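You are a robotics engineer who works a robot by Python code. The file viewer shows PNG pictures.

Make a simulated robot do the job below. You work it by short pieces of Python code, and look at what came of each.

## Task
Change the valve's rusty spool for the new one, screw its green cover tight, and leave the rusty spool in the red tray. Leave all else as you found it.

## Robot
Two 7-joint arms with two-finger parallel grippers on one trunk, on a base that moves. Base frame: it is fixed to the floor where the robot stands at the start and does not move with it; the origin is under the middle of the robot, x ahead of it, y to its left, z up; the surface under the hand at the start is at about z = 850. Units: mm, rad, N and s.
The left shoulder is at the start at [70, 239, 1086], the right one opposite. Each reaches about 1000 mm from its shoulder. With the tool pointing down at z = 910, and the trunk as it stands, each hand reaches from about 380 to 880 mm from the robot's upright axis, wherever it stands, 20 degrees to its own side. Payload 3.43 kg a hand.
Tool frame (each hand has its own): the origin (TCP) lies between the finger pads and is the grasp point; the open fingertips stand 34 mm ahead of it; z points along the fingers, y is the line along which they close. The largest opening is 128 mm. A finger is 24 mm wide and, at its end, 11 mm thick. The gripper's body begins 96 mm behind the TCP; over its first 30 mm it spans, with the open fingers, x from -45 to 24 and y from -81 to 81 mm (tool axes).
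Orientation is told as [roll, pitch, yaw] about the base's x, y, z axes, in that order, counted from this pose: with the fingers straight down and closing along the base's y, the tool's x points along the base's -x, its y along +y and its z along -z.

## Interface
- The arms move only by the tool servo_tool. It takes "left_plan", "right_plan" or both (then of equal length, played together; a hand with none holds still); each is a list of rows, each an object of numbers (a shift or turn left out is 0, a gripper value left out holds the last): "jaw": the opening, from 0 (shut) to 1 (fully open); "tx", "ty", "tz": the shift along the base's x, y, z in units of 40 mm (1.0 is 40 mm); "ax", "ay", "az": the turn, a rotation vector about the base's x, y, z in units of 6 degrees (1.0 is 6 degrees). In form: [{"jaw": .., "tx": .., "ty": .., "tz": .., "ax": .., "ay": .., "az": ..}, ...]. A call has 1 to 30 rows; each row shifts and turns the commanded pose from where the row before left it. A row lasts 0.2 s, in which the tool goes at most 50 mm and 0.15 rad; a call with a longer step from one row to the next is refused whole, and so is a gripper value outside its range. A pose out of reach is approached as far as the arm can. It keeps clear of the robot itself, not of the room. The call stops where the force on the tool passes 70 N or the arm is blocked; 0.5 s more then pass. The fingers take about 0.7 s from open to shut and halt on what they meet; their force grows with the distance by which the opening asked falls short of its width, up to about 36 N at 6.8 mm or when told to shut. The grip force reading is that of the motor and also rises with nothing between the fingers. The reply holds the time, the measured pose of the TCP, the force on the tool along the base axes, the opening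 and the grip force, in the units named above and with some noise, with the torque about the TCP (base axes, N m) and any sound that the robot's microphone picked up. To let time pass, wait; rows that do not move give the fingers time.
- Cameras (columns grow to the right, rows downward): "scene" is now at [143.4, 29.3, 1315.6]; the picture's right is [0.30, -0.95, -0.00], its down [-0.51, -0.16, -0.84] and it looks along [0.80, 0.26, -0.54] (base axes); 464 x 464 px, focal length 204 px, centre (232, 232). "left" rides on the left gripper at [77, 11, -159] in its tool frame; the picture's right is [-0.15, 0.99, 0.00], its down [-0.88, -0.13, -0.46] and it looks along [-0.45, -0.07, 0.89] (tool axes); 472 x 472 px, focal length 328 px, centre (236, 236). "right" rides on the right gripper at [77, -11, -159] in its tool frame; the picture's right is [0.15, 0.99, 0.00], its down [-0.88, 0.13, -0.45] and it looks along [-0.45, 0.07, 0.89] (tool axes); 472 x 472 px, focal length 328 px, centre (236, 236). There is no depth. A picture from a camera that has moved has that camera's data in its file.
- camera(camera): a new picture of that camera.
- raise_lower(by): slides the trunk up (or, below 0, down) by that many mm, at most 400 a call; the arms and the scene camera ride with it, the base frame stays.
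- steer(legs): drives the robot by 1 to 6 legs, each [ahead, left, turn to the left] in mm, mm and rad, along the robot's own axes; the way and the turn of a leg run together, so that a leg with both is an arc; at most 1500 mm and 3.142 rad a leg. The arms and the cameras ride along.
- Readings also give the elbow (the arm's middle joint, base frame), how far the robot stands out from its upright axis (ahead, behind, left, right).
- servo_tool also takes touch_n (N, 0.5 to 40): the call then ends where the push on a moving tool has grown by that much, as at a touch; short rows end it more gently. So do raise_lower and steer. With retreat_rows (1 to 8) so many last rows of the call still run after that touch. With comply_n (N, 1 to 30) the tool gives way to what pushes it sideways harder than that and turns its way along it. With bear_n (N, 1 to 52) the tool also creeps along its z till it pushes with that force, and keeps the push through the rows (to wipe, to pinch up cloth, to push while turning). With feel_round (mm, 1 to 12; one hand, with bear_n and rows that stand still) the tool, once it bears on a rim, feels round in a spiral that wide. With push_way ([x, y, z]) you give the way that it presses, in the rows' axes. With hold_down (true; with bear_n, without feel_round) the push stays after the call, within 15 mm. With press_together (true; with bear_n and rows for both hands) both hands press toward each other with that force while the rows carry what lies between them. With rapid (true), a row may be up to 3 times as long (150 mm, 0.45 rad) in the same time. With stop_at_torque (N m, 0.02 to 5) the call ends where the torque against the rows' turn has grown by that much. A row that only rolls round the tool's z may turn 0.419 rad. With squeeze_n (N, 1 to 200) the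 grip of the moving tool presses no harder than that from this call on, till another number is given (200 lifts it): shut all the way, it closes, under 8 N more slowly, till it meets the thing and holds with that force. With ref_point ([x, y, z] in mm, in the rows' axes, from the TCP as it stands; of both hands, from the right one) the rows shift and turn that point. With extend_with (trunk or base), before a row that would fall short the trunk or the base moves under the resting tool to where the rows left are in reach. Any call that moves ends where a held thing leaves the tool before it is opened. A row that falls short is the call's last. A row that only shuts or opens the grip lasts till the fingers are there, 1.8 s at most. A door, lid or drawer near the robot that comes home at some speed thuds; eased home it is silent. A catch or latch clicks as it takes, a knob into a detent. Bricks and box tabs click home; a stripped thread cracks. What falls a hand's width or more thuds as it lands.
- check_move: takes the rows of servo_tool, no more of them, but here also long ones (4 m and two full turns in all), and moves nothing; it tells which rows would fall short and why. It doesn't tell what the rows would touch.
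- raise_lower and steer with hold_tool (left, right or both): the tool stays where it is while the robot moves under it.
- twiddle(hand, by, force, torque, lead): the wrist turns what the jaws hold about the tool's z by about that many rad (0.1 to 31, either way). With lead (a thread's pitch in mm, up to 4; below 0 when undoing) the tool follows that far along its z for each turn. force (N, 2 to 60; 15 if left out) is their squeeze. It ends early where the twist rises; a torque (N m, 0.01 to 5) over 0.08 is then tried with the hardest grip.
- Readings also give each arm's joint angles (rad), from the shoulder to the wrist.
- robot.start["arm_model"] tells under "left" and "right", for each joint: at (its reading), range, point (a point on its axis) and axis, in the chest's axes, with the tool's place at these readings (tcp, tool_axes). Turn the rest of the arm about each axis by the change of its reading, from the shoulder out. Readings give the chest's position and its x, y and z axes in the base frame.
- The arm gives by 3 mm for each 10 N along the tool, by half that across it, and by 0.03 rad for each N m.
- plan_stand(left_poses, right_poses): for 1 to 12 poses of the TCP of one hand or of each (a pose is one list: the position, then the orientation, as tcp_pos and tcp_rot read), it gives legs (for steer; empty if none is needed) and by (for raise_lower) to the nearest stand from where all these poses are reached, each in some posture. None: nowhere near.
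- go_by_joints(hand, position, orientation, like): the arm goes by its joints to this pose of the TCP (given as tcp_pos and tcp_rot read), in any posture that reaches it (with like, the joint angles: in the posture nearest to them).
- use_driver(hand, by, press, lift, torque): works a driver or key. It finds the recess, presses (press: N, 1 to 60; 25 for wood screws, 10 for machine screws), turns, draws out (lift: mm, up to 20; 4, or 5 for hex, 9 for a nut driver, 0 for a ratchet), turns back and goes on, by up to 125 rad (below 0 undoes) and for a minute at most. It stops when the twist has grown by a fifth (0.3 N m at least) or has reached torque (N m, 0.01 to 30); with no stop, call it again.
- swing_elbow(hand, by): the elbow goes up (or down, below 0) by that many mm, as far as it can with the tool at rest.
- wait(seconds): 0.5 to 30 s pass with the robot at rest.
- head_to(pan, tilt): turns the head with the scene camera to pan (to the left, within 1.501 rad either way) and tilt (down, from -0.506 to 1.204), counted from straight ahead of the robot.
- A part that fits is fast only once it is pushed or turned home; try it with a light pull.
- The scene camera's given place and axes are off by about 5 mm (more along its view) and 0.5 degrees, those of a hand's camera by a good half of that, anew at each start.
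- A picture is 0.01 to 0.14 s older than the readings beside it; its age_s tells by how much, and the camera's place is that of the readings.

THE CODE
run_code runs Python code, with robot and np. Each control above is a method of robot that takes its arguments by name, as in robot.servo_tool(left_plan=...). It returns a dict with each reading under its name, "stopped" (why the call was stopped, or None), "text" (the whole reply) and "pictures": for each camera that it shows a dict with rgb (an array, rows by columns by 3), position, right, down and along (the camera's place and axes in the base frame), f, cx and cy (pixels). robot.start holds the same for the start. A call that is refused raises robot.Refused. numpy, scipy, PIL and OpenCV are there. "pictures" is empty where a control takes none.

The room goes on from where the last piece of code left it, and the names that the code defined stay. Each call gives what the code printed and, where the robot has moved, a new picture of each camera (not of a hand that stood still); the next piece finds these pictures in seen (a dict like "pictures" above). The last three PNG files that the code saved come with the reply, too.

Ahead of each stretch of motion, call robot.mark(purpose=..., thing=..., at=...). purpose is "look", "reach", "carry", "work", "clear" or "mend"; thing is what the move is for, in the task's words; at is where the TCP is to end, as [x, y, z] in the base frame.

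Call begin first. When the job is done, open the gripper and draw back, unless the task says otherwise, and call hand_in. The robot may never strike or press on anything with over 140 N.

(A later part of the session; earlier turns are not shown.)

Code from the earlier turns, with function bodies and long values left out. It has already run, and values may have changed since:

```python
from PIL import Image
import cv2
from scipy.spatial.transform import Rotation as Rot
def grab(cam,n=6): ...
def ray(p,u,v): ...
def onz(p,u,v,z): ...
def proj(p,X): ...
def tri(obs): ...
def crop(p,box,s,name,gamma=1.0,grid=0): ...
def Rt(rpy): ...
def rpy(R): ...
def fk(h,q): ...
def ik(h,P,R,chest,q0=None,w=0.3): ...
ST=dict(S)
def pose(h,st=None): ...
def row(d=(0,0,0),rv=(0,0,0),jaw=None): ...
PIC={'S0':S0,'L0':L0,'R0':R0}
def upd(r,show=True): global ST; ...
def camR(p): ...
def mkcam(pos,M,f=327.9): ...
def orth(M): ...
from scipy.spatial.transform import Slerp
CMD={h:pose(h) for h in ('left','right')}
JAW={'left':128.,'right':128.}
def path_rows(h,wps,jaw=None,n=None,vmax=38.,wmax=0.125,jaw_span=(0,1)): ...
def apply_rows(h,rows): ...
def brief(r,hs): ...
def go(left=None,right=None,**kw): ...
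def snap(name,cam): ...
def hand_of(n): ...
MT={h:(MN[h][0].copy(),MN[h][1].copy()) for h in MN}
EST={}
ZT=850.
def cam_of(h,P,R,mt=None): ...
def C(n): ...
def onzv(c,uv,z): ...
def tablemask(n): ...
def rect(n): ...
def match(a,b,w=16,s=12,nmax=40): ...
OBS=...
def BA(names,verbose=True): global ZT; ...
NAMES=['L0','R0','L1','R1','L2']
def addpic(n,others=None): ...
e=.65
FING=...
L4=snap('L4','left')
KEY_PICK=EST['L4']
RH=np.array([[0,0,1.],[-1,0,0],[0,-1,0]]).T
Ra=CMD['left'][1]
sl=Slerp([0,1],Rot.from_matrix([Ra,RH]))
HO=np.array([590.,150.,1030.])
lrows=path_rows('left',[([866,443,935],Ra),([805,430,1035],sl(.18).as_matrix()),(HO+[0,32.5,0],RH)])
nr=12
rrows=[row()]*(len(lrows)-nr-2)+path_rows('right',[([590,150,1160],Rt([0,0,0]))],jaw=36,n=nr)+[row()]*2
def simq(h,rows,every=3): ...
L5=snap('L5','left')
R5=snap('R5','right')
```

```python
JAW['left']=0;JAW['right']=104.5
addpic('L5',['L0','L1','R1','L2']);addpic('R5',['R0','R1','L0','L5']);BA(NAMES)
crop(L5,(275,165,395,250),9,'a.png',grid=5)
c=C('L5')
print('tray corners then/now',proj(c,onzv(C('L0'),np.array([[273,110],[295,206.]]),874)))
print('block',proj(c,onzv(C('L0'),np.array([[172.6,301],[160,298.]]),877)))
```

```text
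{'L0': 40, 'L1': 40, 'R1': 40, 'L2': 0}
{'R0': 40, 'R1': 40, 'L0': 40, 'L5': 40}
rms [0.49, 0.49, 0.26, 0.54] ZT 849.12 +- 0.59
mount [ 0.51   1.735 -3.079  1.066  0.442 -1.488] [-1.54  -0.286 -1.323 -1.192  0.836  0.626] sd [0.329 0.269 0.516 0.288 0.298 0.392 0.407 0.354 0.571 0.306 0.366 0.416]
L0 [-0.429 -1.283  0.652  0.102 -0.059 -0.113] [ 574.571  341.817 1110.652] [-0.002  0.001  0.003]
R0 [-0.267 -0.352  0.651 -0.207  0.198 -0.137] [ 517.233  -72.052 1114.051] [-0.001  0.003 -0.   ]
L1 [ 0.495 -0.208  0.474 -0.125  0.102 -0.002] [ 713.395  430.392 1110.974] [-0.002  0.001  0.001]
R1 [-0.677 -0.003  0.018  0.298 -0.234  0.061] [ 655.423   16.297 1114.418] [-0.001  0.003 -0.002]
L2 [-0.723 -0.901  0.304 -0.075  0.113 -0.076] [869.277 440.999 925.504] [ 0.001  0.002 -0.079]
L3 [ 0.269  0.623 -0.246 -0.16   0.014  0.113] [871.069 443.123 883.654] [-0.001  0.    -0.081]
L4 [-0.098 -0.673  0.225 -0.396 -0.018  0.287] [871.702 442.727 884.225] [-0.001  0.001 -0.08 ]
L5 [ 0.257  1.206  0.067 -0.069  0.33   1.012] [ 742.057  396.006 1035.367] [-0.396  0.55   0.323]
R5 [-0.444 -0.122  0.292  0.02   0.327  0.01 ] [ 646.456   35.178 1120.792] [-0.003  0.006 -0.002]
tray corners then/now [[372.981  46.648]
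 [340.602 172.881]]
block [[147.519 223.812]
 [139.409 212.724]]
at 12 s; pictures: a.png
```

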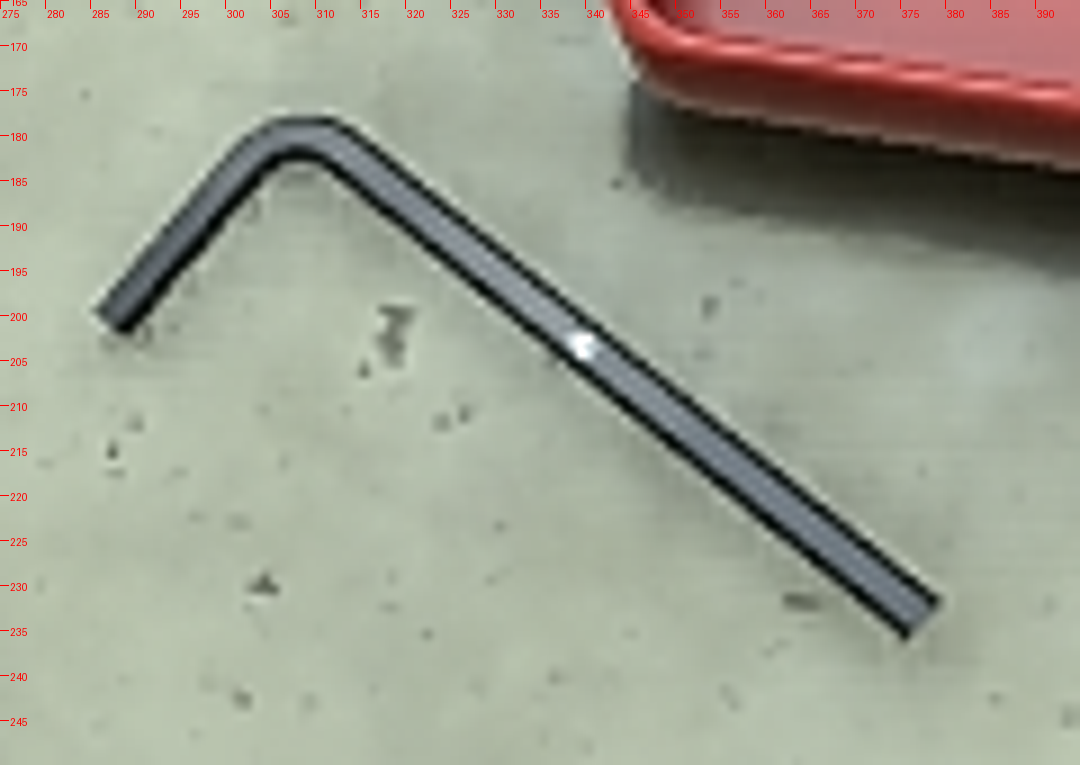

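```python
K=onzv(c,np.array([[287.3,200.7],[301,184.3],[316,182.8],[377.5,234]]),ZT+2.5); print(K)
d=K[3]-K[2]; ky=np.arctan2(d[1],d[0]); kd=np.array([np.cos(ky),np.sin(ky),0]);kn=np.array([-kd[1],kd[0],0]); tip=K[3]; print(ky,(tip-K[1])@kd,(tip-K[0])@kd,(tip-K[0])@kn)
G=tip-54*kd; print(G)
tr=onzv(c,np.array([[346,171],[395,177.5]]),873); print(tr,(tr-G)@kd,(tr-G)@kn)
print('poster',tri([(C('L5'),141,187),(C('L1'),49,200)]),onzv(c,np.array([[141,187],[120,322]]),ZT))
print('spool top',tri([(C('L5'),160.5,264.8),(C('L1'),139,256.7)]))
```

```text
[[706.373 360.656 851.622]
 [684.914 367.986 851.622]
 [678.423 382.56  851.622]
 [706.622 458.35  851.622]]
1.2145997034296938 92.26198937843762 91.6487102121273 33.833718603958815
[687.792 407.74  851.622]
[[661.98  410.59  873.   ]
 [654.891 453.374 873.   ]] [-6.33  31.297] [25.185 46.748]
poster (array([755.642, 169.789, 858.938]), [array([-0.01,  0.  ]), array([ 0.01, -0.01])]) [[756.444 161.16  849.122]
 [936.281 205.337 849.122]]
spool top (array([803.073, 309.969, 962.021]), [array([-0.08,  0.03]), array([ 0.03, -0.06])])
at 12 s; pictures: none, as the robot has not moved
```

```python
CMD['left']=EST['L5']
robot.mark(purpose='mend',thing='hex key',at=[G[0],G[1],883])
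rows=path_rows('left',[([G[0],G[1],920],Rt([0,0,ky]))],jaw=14)
print(len(rows),robot.check_move(left_plan=rows+[row([0,0,-38])])['text'])
r=go(left=rows); L6=snap('L6','left'); addpic('L6',['L0','L1','L5','R5']);BA(NAMES,False); print(EST['L6'][0],rpy(EST['L6'][1]),ZT)
crop(L6,(150,100,310,270),6,'a.png',grid=10)
```

```text
11 every row is in reach
t 14.8 stopped: None
left pos [688.7, 407.1, 920.6] rot [0.001, 0.001, 1.213] | cmd [687.792 407.74  920.   ] [0.    0.    1.215]
   F [0.1, -0.4, -0.1] T [0.0, -0.02, -0.01] gap 13.7 grip 0.0 q [1.902, 0.974, -1.817, 1.963, -1.391, 1.527, -0.963]
   >> left joints allow a turn about the tool's z of: [1.92, -4.014]
{'L0': 18, 'L1': 27, 'L5': 15, 'R5': 14}
[687.174 407.151 920.461] [0.    0.002 1.214] 849.1707629448038
at 15 s; pictures: scene, left, a.png
```

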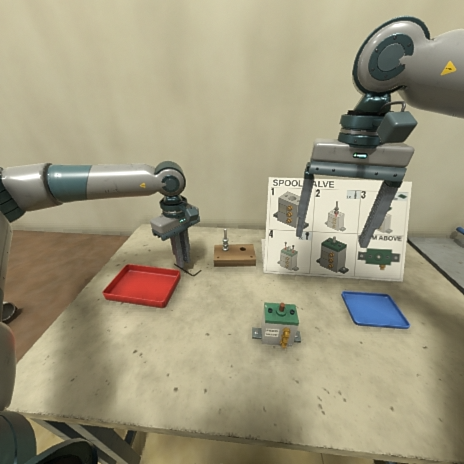

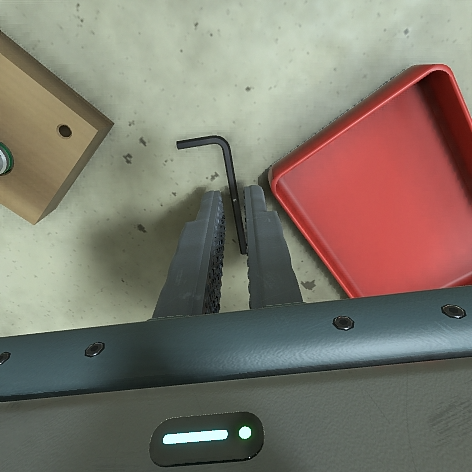

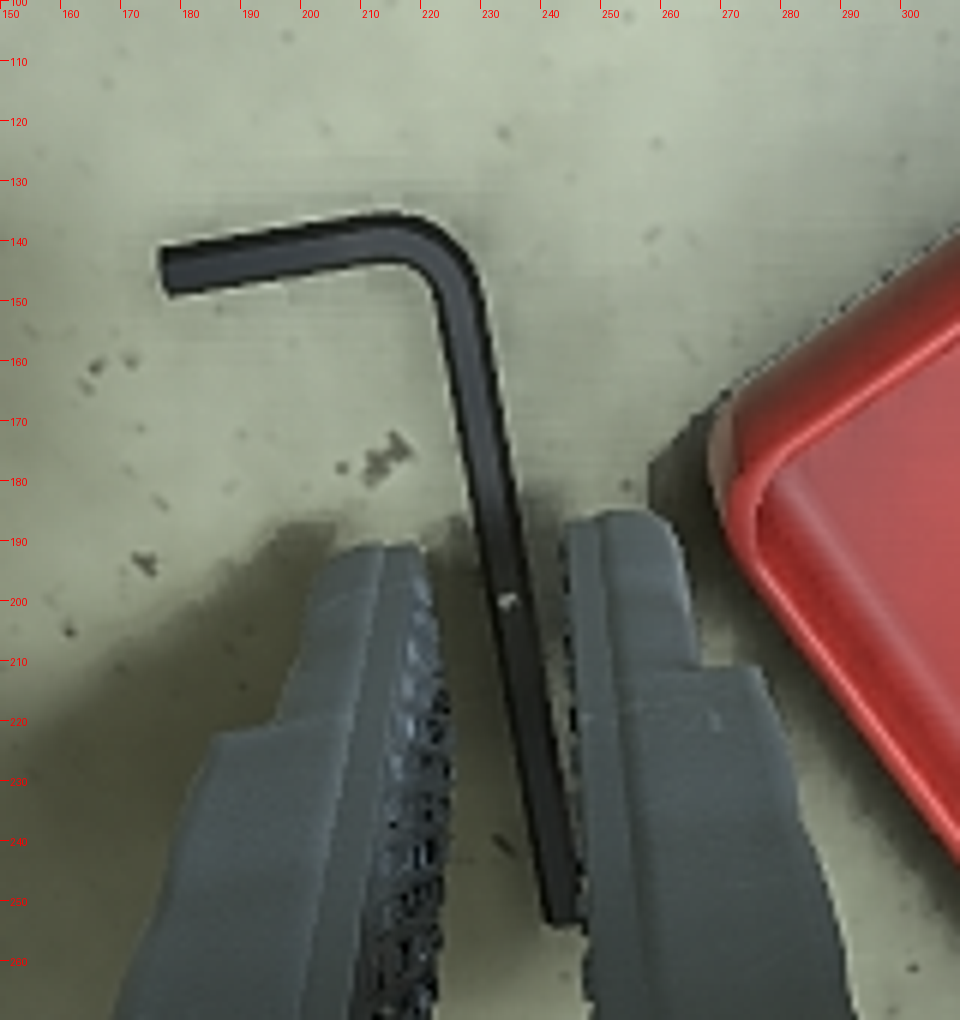

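```python
c=C('L6')
K=onzv(c,np.array([[177.3,145.3],[210,140],[227.5,158],[242.7,248]]),ZT+2.5); 
d=K[3]-K[2]; ky=np.arctan2(d[1],d[0]); kd=np.array([np.cos(ky),np.sin(ky),0]);kn=np.array([-kd[1],kd[0],0])
tip=K[3]+kd*(92.2-(K[3]-K[1])@kd); G=tip-54*kd; print(ky,tip,G,'tray',(onzv(c,np.array([[271,187.]]),873)-G)@kn)
d=G-EST['L6'][0]; d[2]=ZT+34+2-EST['L6'][0][2]
dR=Rot.from_rotvec([0,0,ky-rpy(EST['L6'][1])[2]]).as_matrix()
rows=path_rows('left',[(CMD['left'][0]+d,dR@CMD['left'][1])],n=4)+[row([0,0,-1.3])]*3+[row()]*2
r=go(left=rows)
```

```text
1.22654941344981 [707.158 458.474 851.671] [688.934 407.642 851.671] tray [26.818]
t 16.6 stopped: None
left pos [690.3, 408.7, 883.4] rot [0.0, 0.005, 1.221] | cmd [689.551 408.232 880.81 ] [0.    0.    1.227]
   F [-0.7, -1.0, 4.8] T [0.04, 0.01, 0.01] gap 13.7 grip 0.0 q [1.855, 0.974, -1.857, 1.969, -1.445, 1.463, -0.955]
   >> left_mean force: [-0.47, -0.36, 5.17]
   >> right_mean force: [0.05, -0.33, 0.2]
   >> left joints allow a turn about the tool's z of: [1.92, -4.014]
at 17 s; pictures: scene, left
```

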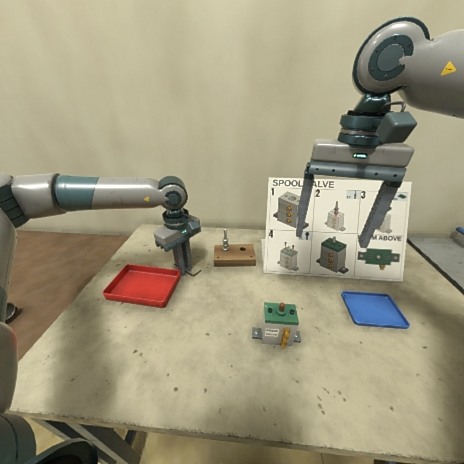

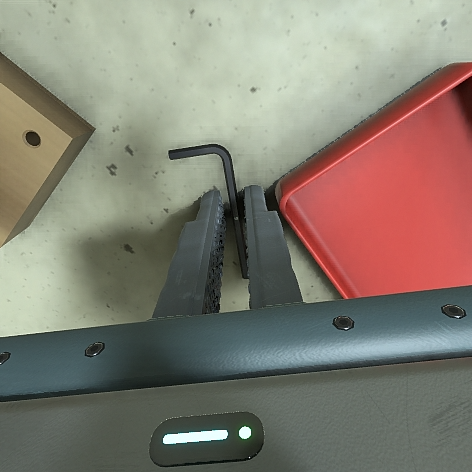

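```python
L7=snap('L7','left')
r=go(left=[row(jaw=0),row()],squeeze_n=15); L8=snap('L8','left')
r=go(left=[row([0,0,2]),row([0,0,4]),row([0,0,2])]); L9=snap('L9','left')
r=upd(robot.wait(seconds=2),False); brief(r,['left']); L10=snap('L10','left')
def strip(ps,box,s,name,**k):
    ims=[]
    for p in ps:
        crop(p,box,s,'/tmp/t.bmp',**k); ims.append(np.array(Image.open('/tmp/t.bmp')))
    Image.fromarray(np.hstack(ims)).save(name)
strip([L8,L9,L10],(160,130,260,300),5,'a.png',grid=10,gamma=.8)
```

```text
t 17.8 stopped: None
left pos [690.5, 408.8, 883.4] rot [-0.002, 0.0, 1.223] | cmd [689.551 408.232 880.81 ] [0.    0.    1.227]
   F [1.7, 0.4, 7.3] T [0.03, 0.01, 0.01] gap 5.2 grip 15.6 q [1.855, 0.974, -1.855, 1.97, -1.447, 1.463, -0.951]
   >> left_mean force: [0.38, 0.45, 7.02]
   >> right_mean force: [0.02, -0.21, 0.01]
   >> left joints allow a turn about the tool's z of: [1.92, -4.014]
t 18.8 stopped: None
left pos [688.5, 407.5, 889.7] rot [0.0, 0.002, 1.223] | cmd [689.551 408.232 888.81 ] [0.    0.    1.227]
   F [-0.7, 0.7, 0.6] T [0.0, 0.05, 0.0] gap 5.2 grip 16.2 q [1.862, 0.974, -1.85, 1.97, -1.438, 1.473, -0.953]
   >> left joints allow a turn about the tool's z of: [1.92, -4.014]
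t 20.8 stopped: None
left pos [688.6, 407.4, 889.8] rot [0.0, 0.002, 1.223] | cmd [689.551 408.232 888.81 ] [0.    0.    1.227]
   F [0.4, -0.6, -0.3] T [-0.02, 0.01, 0.01] gap 5.2 grip 15.3 q [1.862, 0.974, -1.85, 1.97, -1.438, 1.473, -0.951]
   >> left_mean force: [-0.11, 0.09, -0.06]
   >> right_mean force: [-0.07, 0.1, 0.02]
at 21 s; pictures: scene, left, a.png
```

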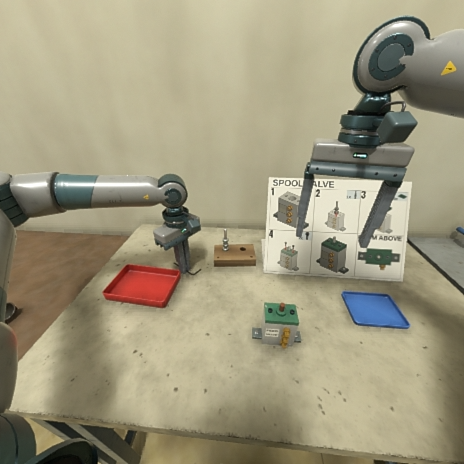

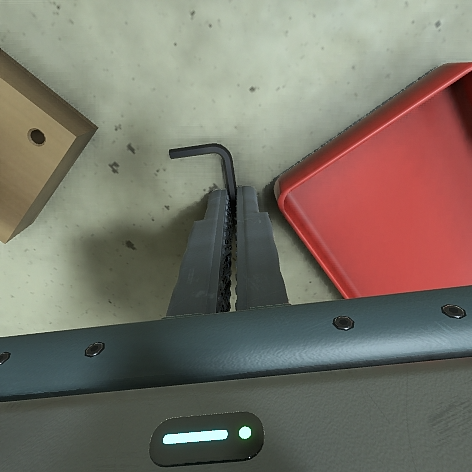

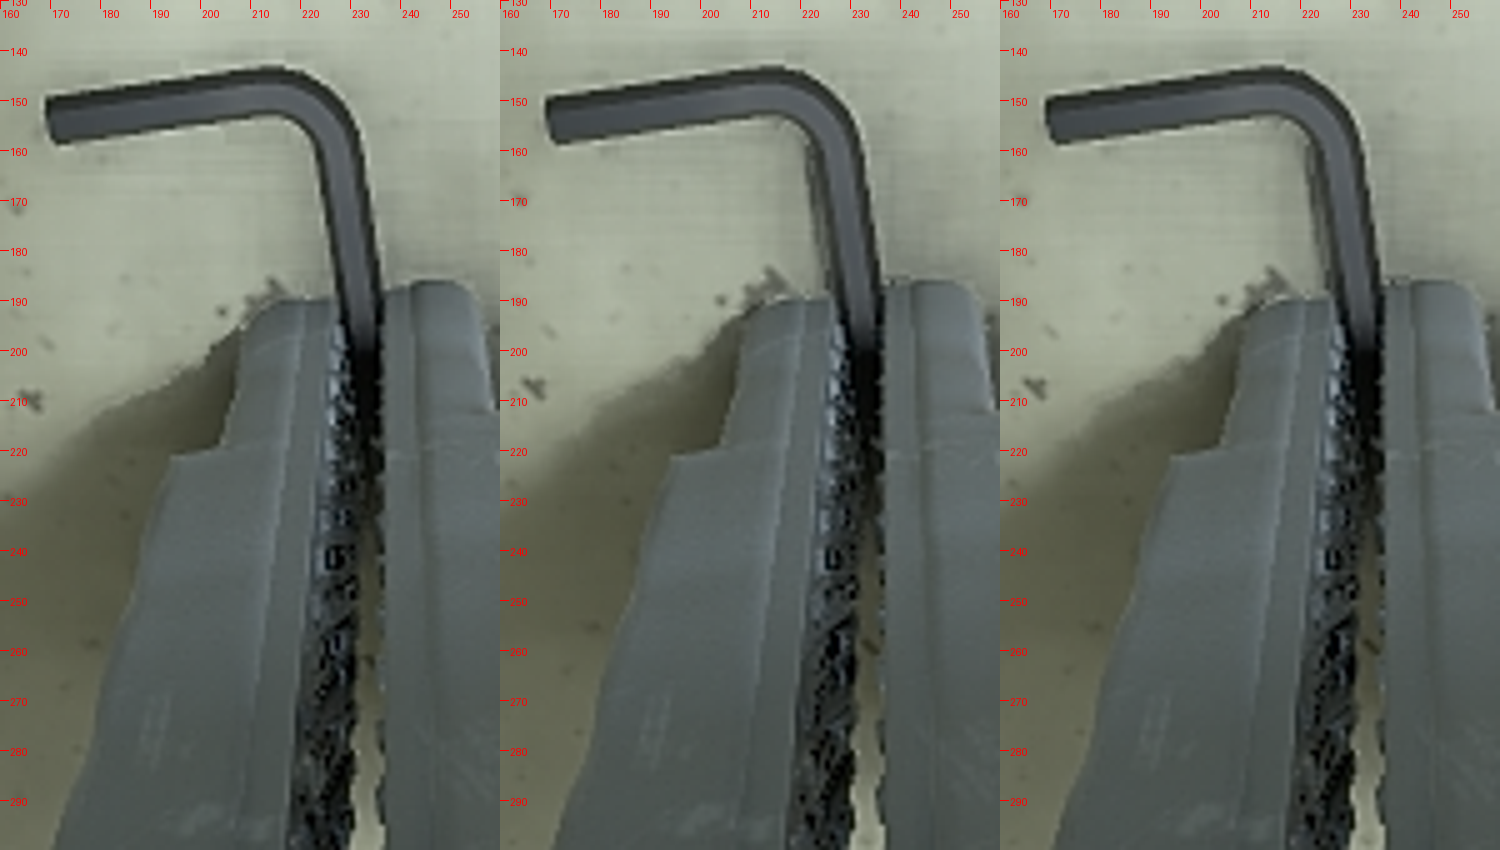

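```python
a,b=[p['rgb'][140:165,165:235].mean(2).astype(np.float32) for p in (L9,L10)]
print('creep px',cv2.findTransformECC(a,b,np.eye(2,3,dtype=np.float32),cv2.MOTION_TRANSLATION)[1][:,2])
Ra=CMD['left'][1];Pa=CMD['left'][0]
sl=Slerp([0,1],Rot.from_matrix([Ra,RH]))
HO=np.array([610.,200.,1000.])
lrows=path_rows('left',[(Pa+[0,0,40],Ra),(HO+[0,31.5,0],RH)],vmax=25,wmax=.1)
nr=11
rrows=[row()]*(len(lrows)-nr-2)+path_rows('right',[([610,200,1095],Rt([0,0,0]))],jaw=30,n=nr)+[row()]*2
ck=robot.check_move(left_plan=lrows,right_plan=rrows)['text'];print(len(lrows),ck)
simq('left',lrows,5)
if ck.startswith('every'):
    robot.mark(purpose='carry',thing='hex key',at=[610,231.5,1000])
    r=go(left=lrows,right=rrows)
    L11=snap('L11','left');R11=snap('R11','right');S11=snap('S11','scene')
    strip([L10,L11],(160,130,260,230),6,'a.png',grid=10,gamma=.8)
    crop(R11,(170,90,330,260),6,'b.png',grid=10)
```

```text
creep px [-0.011  0.007]
20 every row is in reach
0 [689.551 408.232 899.88 ] [ 1.867  0.966 -1.846  1.951 -1.422  1.484 -0.96 ] 0.0 [ 469.172  663.578 1160.26 ]
5 [685.76  399.809 956.574] [ 1.871  1.067 -1.735  1.852 -1.133  1.432 -1.09 ] 0.0 [ 434.952  688.654 1154.429]
10 [667.956 360.256 983.738] [ 1.744  1.176 -1.643  1.845 -0.78   1.225 -1.203] 0.0 [ 401.374  711.927 1121.177]
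15 [636.621 290.641 997.599] [ 1.512  1.238 -1.565  1.994 -0.394  0.884 -1.41 ] 0.0 [ 379.849  723.217 1079.905]
19 [ 610.   231.5 1000. ] [ 1.246  1.205 -1.445  2.137 -0.073  0.643 -1.715] 0.0 [ 384.855  717.428 1035.122]
t 26.0 stopped: None
code12:52: UserWarning: Gimbal lock detected. Setting third angle to zero since it is not possible to uniquely determine all angles.
  LOG.append({k:v for k,v in r.items() if k!='pictures'}); brief(r,hs); return r
left pos [609.5, 232.2, 1000.2] rot [-0.629, 1.565, 0.937] | cmd [ 610.   231.5 1000. ] [-1.571  1.571  0.   ]
   F [-0.4, -0.4, -0.2] T [0.0, 0.01, 0.04] gap 5.2 grip 15.5 q [1.251, 1.208, -1.435, 2.149, -0.089, 0.635, -1.696]
right pos [608.0, 198.2, 1096.5] rot [-0.006, 0.0, 0.0] | cmd [ 610.  200. 1095.] [0. 0. 0.]
   F [-0.1, 1.1, 0.1] T [0.01, -0.01, -0.01] gap 29.8 grip 0.1 q [2.044, 0.044, -1.464, 1.609, -1.094, 1.67, -1.525]
   >> left joints allow a turn about the tool's z of: [2.443, -5.411]
   >> right joints allow a turn about the tool's z of: [5.061, -1.571]
at 26 s; pictures: scene, right, left, a.png, b.png
```

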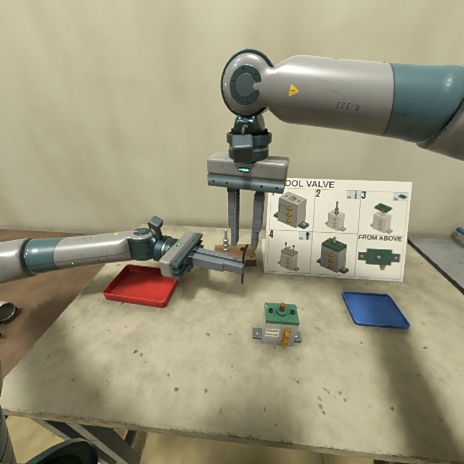

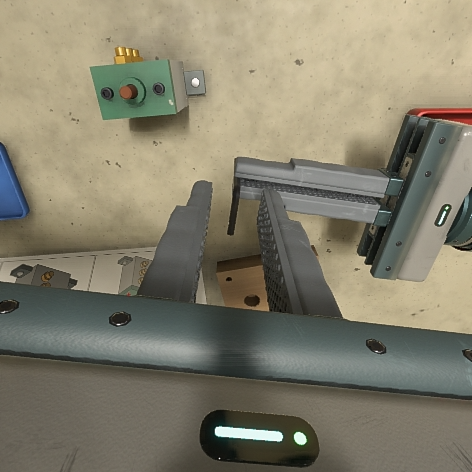

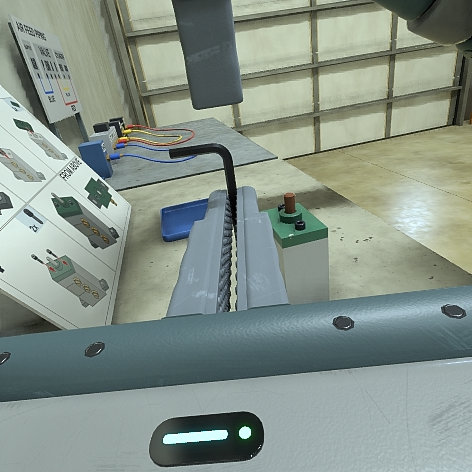

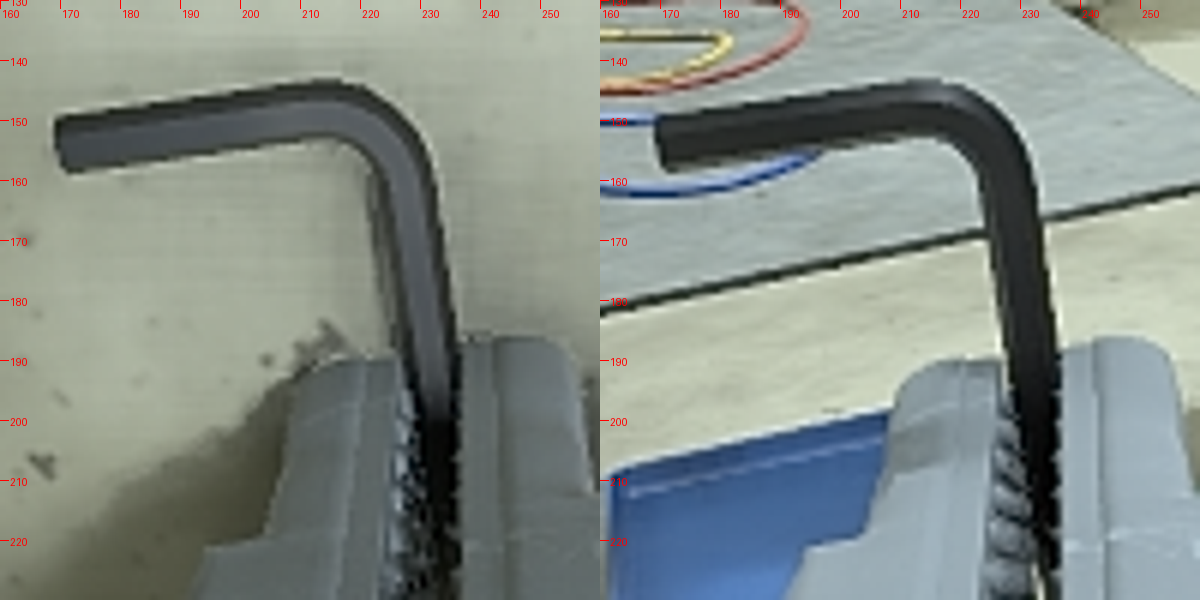

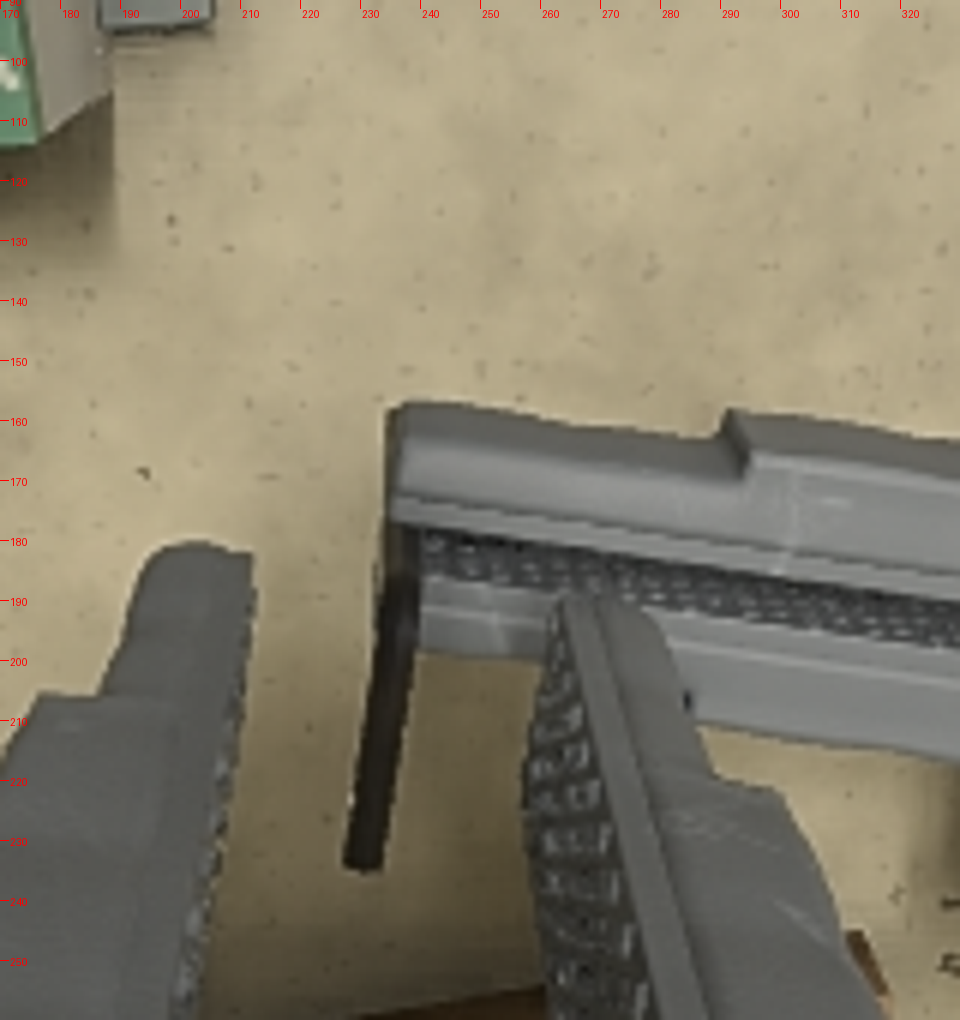

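```python
import warnings; warnings.filterwarnings('ignore')
FING['right']+=[([12,-14.9-.65,34],(211.8,182.2)),([12,14.9+.65,34],(263.5,189))]
m=tablemask('R11').copy(); m[150:,228:]=False; m[175:,130:]=False; PIC['R11']['mask']=m
addpic('R11',['R0','R1','R5','L0','L5']);BA(NAMES,False); print(EST['R11'][0],rpy(EST['R11'][1]))
cl=mkcam(*MT['left']); Kt=onzv(cl,np.array([[169.8,153.8],[205,148.7],[228,165],[231,186]]),31.5); print(Kt)
Pl,Rl=L11['tcp']; cr=C('R11')
print('key in R11',proj(cr,Pl+Kt@Rl.T))
print('left pad corners in R11',proj(cr,Pl+np.array([[12,3.25,34],[12,-3.25,34]])@Rl.T))
Pr,Rr=EST['R11']
print('right finger in L11',proj(C('L11'),Pr+np.array([[12,15.5,34],[-12,15.5,34],[12,-15.5,34],[-12,-15.5,34],[12,20,0],[-12,20,0],[0,26,34]])@Rr.T))
crop(L11,(160,20,270,170),7,'a.png',grid=10,gamma=.7)
crop(L11,(255,180,345,260),11,'b.png',grid=5)
crop(R11,(80,45,210,130),9,'c.png',grid=5)
```

```text
{'R0': 40, 'R1': 40, 'R5': 40, 'L0': 40, 'L5': 40}
[ 608.281  198.598 1096.078] [-0.005  0.001 -0.002]
[[ 38.998 -32.596  31.5  ]
 [ 38.962 -11.568  31.5  ]
 [ 27.551   0.234  31.5  ]
 [ 14.394   0.049  31.5  ]]
key in R11 [[231.481 234.429]
 [235.628 208.327]
 [238.094 187.548]
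 [238.048 182.301]]
left pad corners in R11 [[235.447 176.89 ]
 [234.222 184.966]]
right finger in L11 [[241.568 102.408]
 [195.439 109.811]
 [240.684  97.116]
 [201.017 103.527]
 [231.184  23.204]
 [179.127  32.424]
 [217.402 108.543]]
at 26 s; pictures: a.png, b.png, c.png
```

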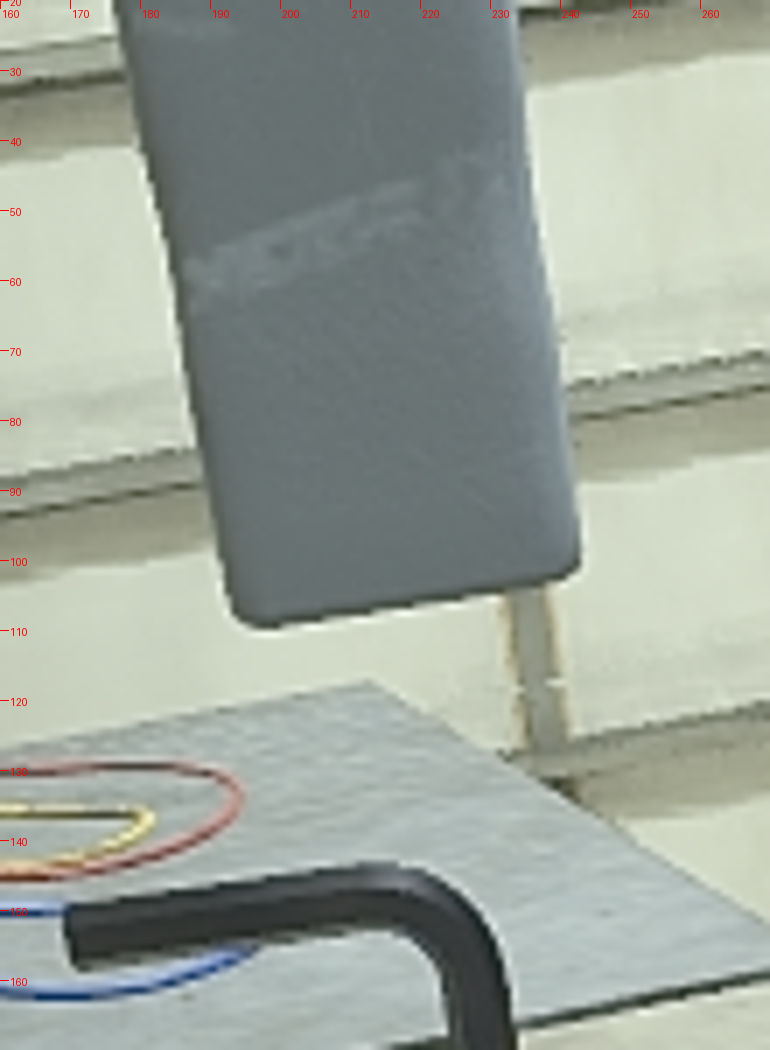

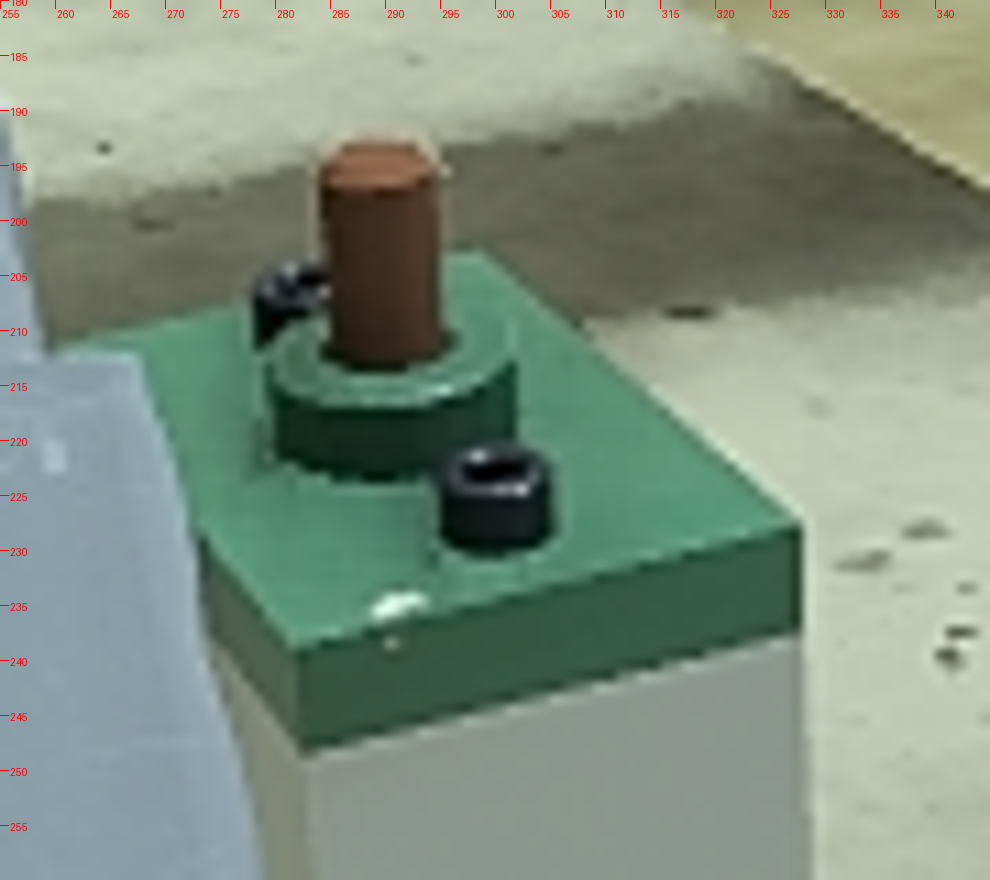

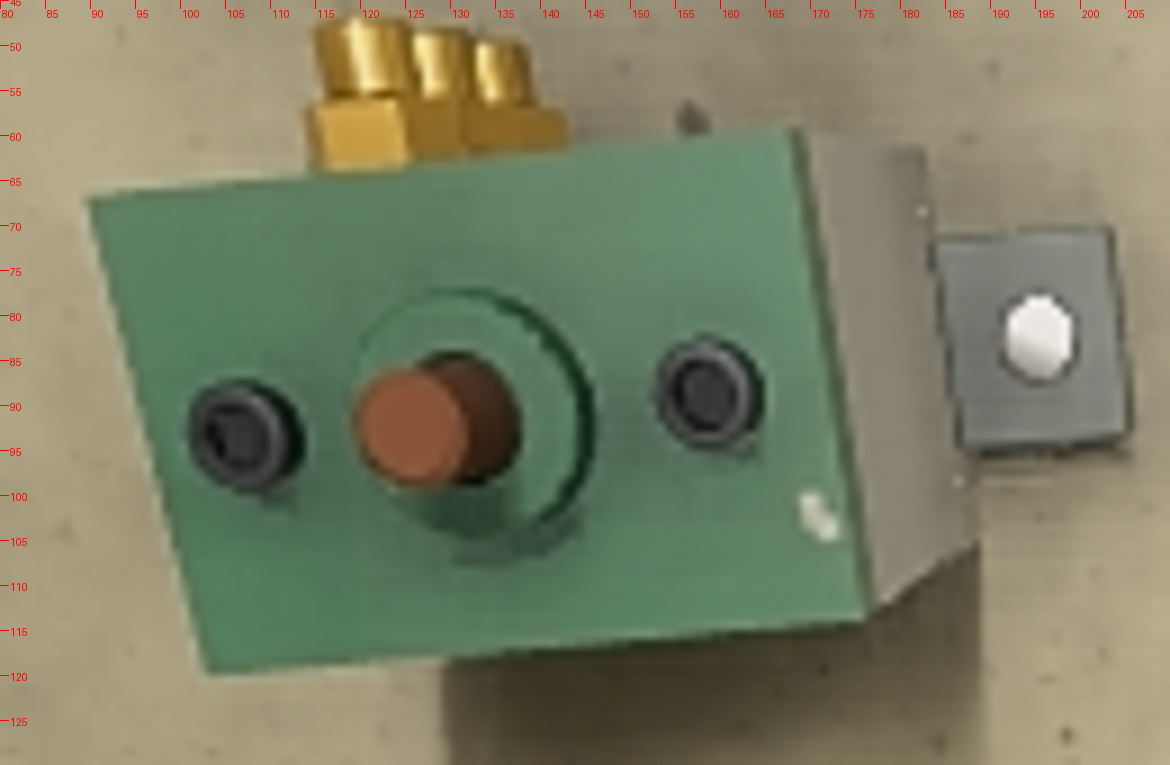

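```python
OBS['nl'].update(R11=(167.5,59.2),L11=(327.9,227.6)); OBS['fl'].update(R11=(175.7,113.8),L11=(281.8,239)); OBS['sL'].update(R11=(158.1,88.5),L11=(299.9,222.7))
OBS['nr']={'R1':(303.8,41),'R11':(89.7,67),'L11':(298.3,202.2)}; OBS['fr']={'R1':(303.3,95),'R11':(103,120)}
OBS['sR']={'R1':(317.2,67.3),'R11':(106.5,93.4),'R5':(293.3,75.2)}; OBS['stem']={'R0':(391.8,225.4),'R1':(349.7,64.5),'R11':(125.8,92.4),'L11':(289.4,195.3)}
NAMES.append('L11');BA(NAMES,False)
def pts():
    return {k:tri([(C(n),*uv) for n,uv in o.items()]) for k,o in OBS.items()}
for k,(X,res) in pts().items(): print(k,X,np.abs(res).max())
print('body top',tri([(C('L11'),327.9,237.5),(C('L0'),26.5,143.3),(C('R0'),411.5,192.3)]))
Pl,Rl=EST['L11'];Pr,Rr=EST['R11']; print(Pl,Pl+Kt@Rl.T,Pr)
d=np.array([1.1,1.5,-47.2])
robot.mark(purpose='reach',thing='hex key',at=(Pr+d).tolist())
rows=path_rows('right',[(CMD['right'][0]+d,Rot.from_rotvec([.004,0,0]).as_matrix()@CMD['right'][1])],jaw=14,n=5)
r=go(right=rows); R12=snap('R12','right');L12=snap('L12','left')
crop(R12,(190,150,290,310),6,'a.png',grid=10,gamma=.7);crop(L12,(160,110,270,220),7,'b.png',grid=10,gamma=.7)
```

```text
nl [534.196 128.826 939.243] 0.87
fl [576.614 138.724 939.246] 0.32
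sL [557.494 122.904 944.458] 0.24
nr [549.297  62.867 939.634] 0.46
fr [592.084  72.546 938.749] 0.21
sR [567.858  78.399 944.224] 0.2
stem [562.705 100.844 963.804] 0.2
body top (array([534.288, 128.965, 928.695]), [array([-0.06,  0.39]), array([-0.43,  0.07]), array([ 0.23, -0.02])])
[609.644 231.569 999.617] [[ 642.021  199.778 1038.561]
 [ 620.993  199.848 1038.464]
 [ 609.225  199.941 1027.019]
 [ 609.448  200.002 1013.863]] [ 608.252  198.53  1096.157]
t 27.4 stopped: None
right pos [609.1, 200.3, 1048.8] rot [0.006, 0.002, -0.001] | cmd [ 611.1  201.5 1047.8] [0.004 0.    0.   ]
   F [-0.1, 0.1, -0.2] T [-0.02, -0.01, 0.01] gap 14.2 grip 0.2 q [1.977, 0.051, -1.501, 1.681, -1.159, 1.606, -1.489]
   >> right joints allow a turn about the tool's z of: [5.061, -1.571]
at 27 s; pictures: scene, right, a.png, b.png
```

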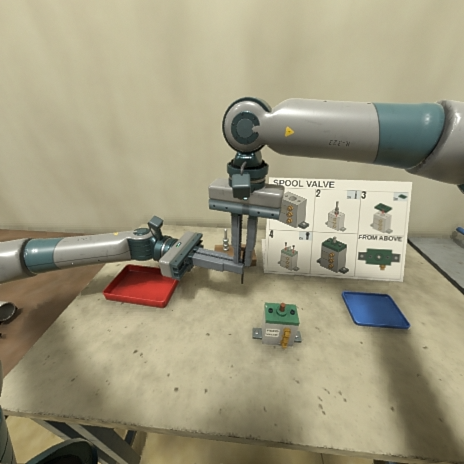

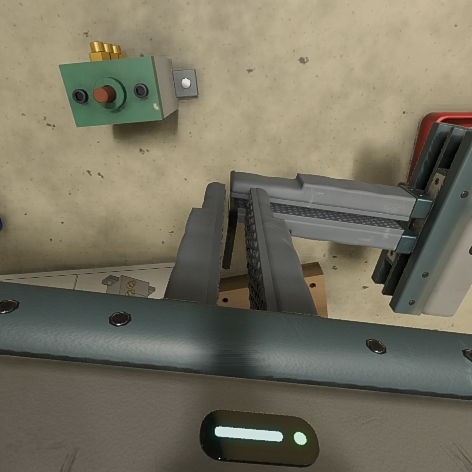

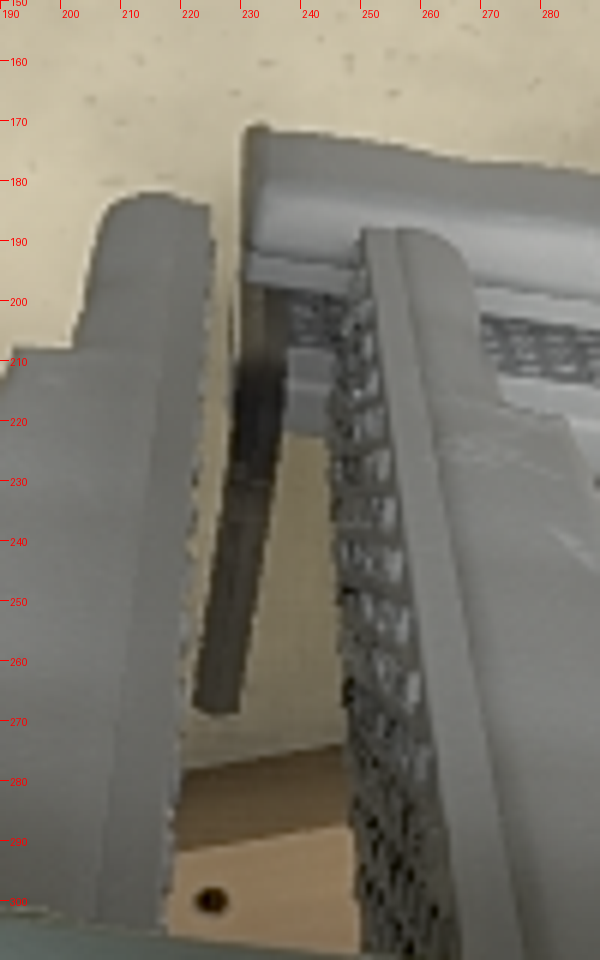

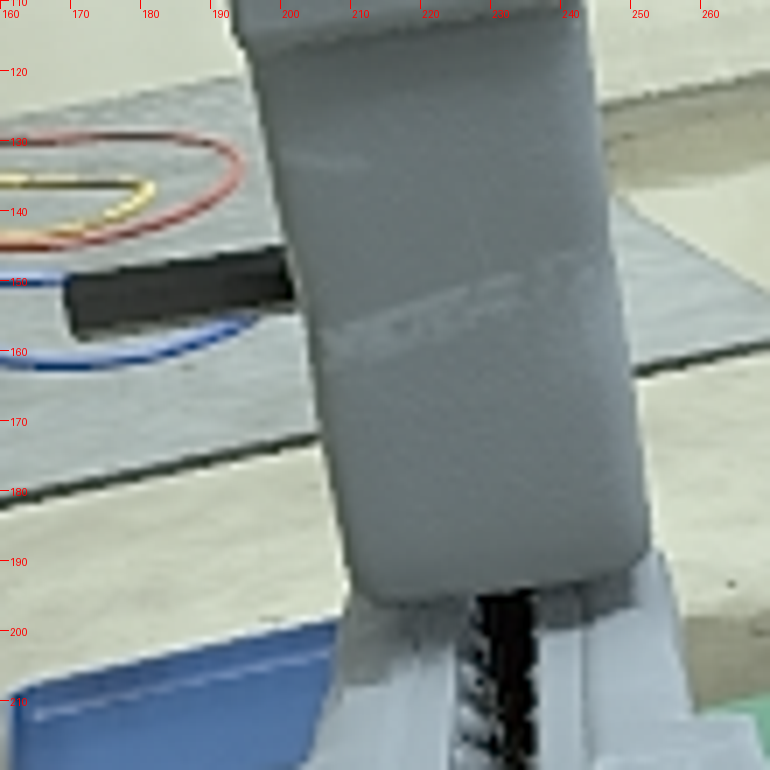

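```python
crt=mkcam(*MT['right']); q=onzv(crt,np.array([[225.8,268],[231.8,230]]),10); print(q, onzv(crt,np.array([[233,170.7]]),102))
dy=float(q[1,1])+.2
r=go(right=[row([0,dy,0],rv=[-.004,0,0]),row(),row(jaw=0),row()],squeeze_n=200)
print(r['left_finger_gap'],r['left_grasp_force'],r['left_force'])
R13=snap('R13','right');L13=snap('L13','left')
crop(R13,(190,150,290,310),6,'a.png',grid=10,gamma=.7);crop(L13,(160,110,270,220),7,'b.png',grid=10,gamma=.7)
```

```text
[[-33.495  -1.032  10.   ]
 [ -7.221  -0.969  10.   ]] [[  1.613  -1.904 102.   ]]
t 28.5 stopped: None
right pos [609.5, 199.6, 1049.2] rot [0.002, 0.0, -0.002] | cmd [ 611.1    200.731 1047.8  ] [-0.  0.  0.]
   F [-0.1, 0.1, 0.2] T [0.14, 0.01, 0.0] gap 4.4 grip 36.1 q [1.979, 0.051, -1.501, 1.681, -1.159, 1.609, -1.489]
   >> left_mean force: [0.46, -0.13, -0.45]
   >> right_mean force: [-0.01, 0.47, 0.05]
   >> right joints allow a turn about the tool's z of: [5.061, -1.571]
5.2 15.3 [0.0, -0.6, -0.8]
at 29 s; pictures: scene, right, left, a.png, b.png
```

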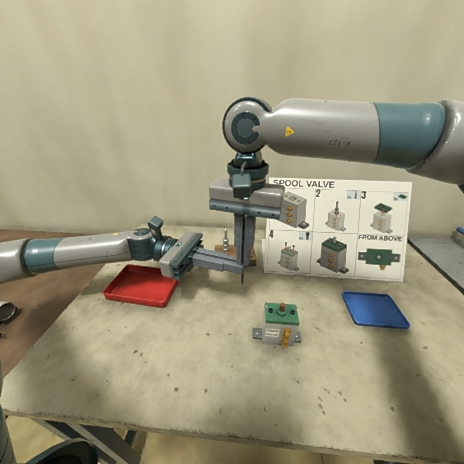

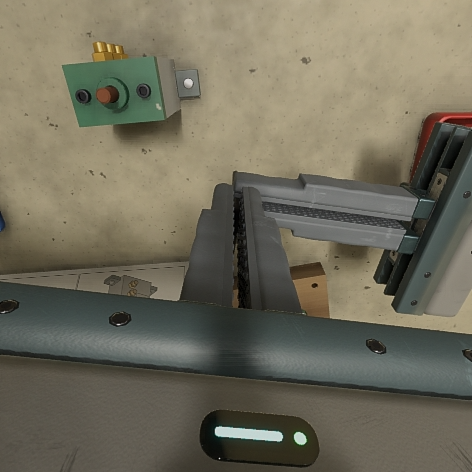

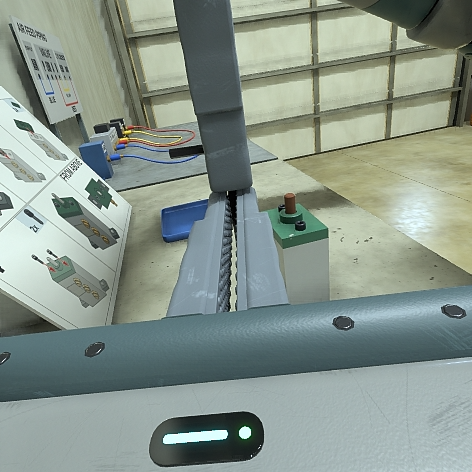

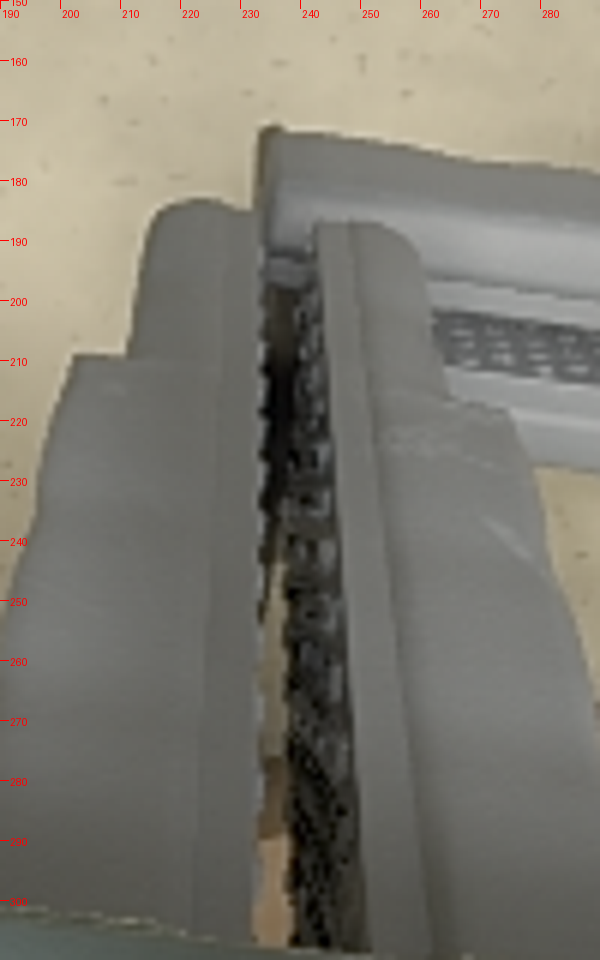

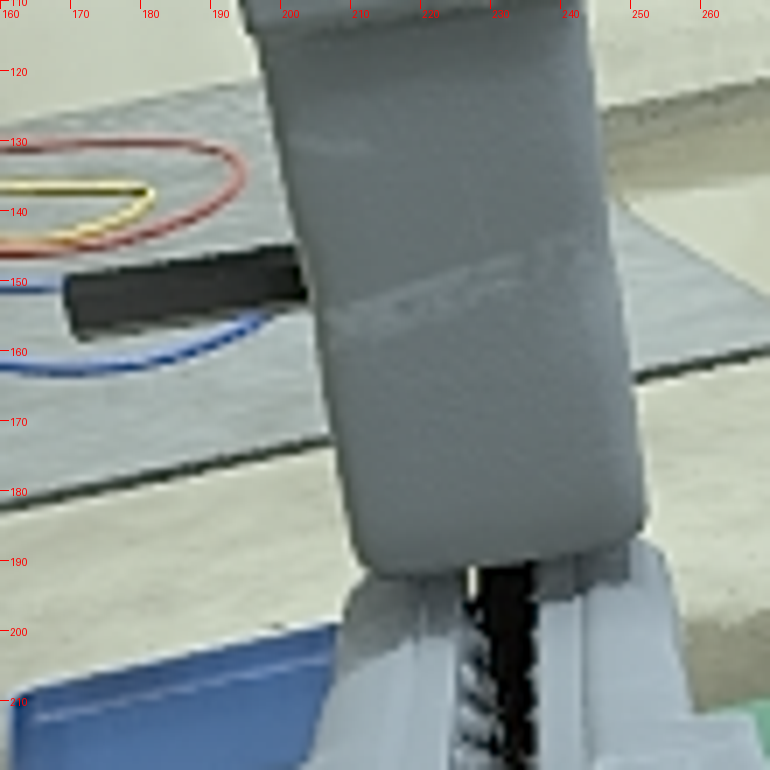

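```python
m=tablemask('R13').copy(); m[160:,160:]=False; m[255:]=False; PIC['R13']['mask']=m
addpic('R13',['R11','R1','R5','L0']);BA(NAMES,False); print(EST['R13'][0],rpy(EST['R13'][1]))
HANDOVER={'right':EST['R13'],'left':EST['L11']}
V={k:v[0] for k,v in pts().items()}; print(V)
def topview(c,X,half,res=.05):
    g=np.arange(-half,half,res); 
    # picture: up = +x, left = +y
    Pw=np.stack([X[0]-g[:,None]+0*g[None,:],X[1]-g[None,:]+0*g[:,None],np.full((len(g),len(g)),X[2])],-1)
    uv=proj(c,Pw).astype(np.float32)-.5
    return cv2.remap(c['rgb'].astype(np.float32),uv[...,0],uv[...,1],cv2.INTER_CUBIC)
def save(a,name,gamma=1): Image.fromarray(np.round(255*(np.clip(a,0,255)/255)**gamma).astype(np.uint8)).save(name)
save(np.vstack([np.hstack([topview(C(n),V[k],8) for n in ('R1','R5','R11','R13')]) for k in ('sL','sR')])*1.5,'a.png',.9)
```

```text
{'R11': 40, 'R1': 40, 'R5': 40, 'L0': 40}
[ 608.912  199.211 1048.983] [ 0.     0.001 -0.002]
{'nl': array([534.193, 128.875, 939.247]), 'fl': array([576.61 , 138.77 , 939.252]), 'sL': array([557.49 , 122.952, 944.462]), 'nr': array([549.288,  62.919, 939.635]), 'fr': array([592.074,  72.594, 938.747]), 'sR': array([567.849,  78.448, 944.217]), 'stem': array([562.698, 100.895, 963.804])}
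at 29 s; pictures: a.png
```

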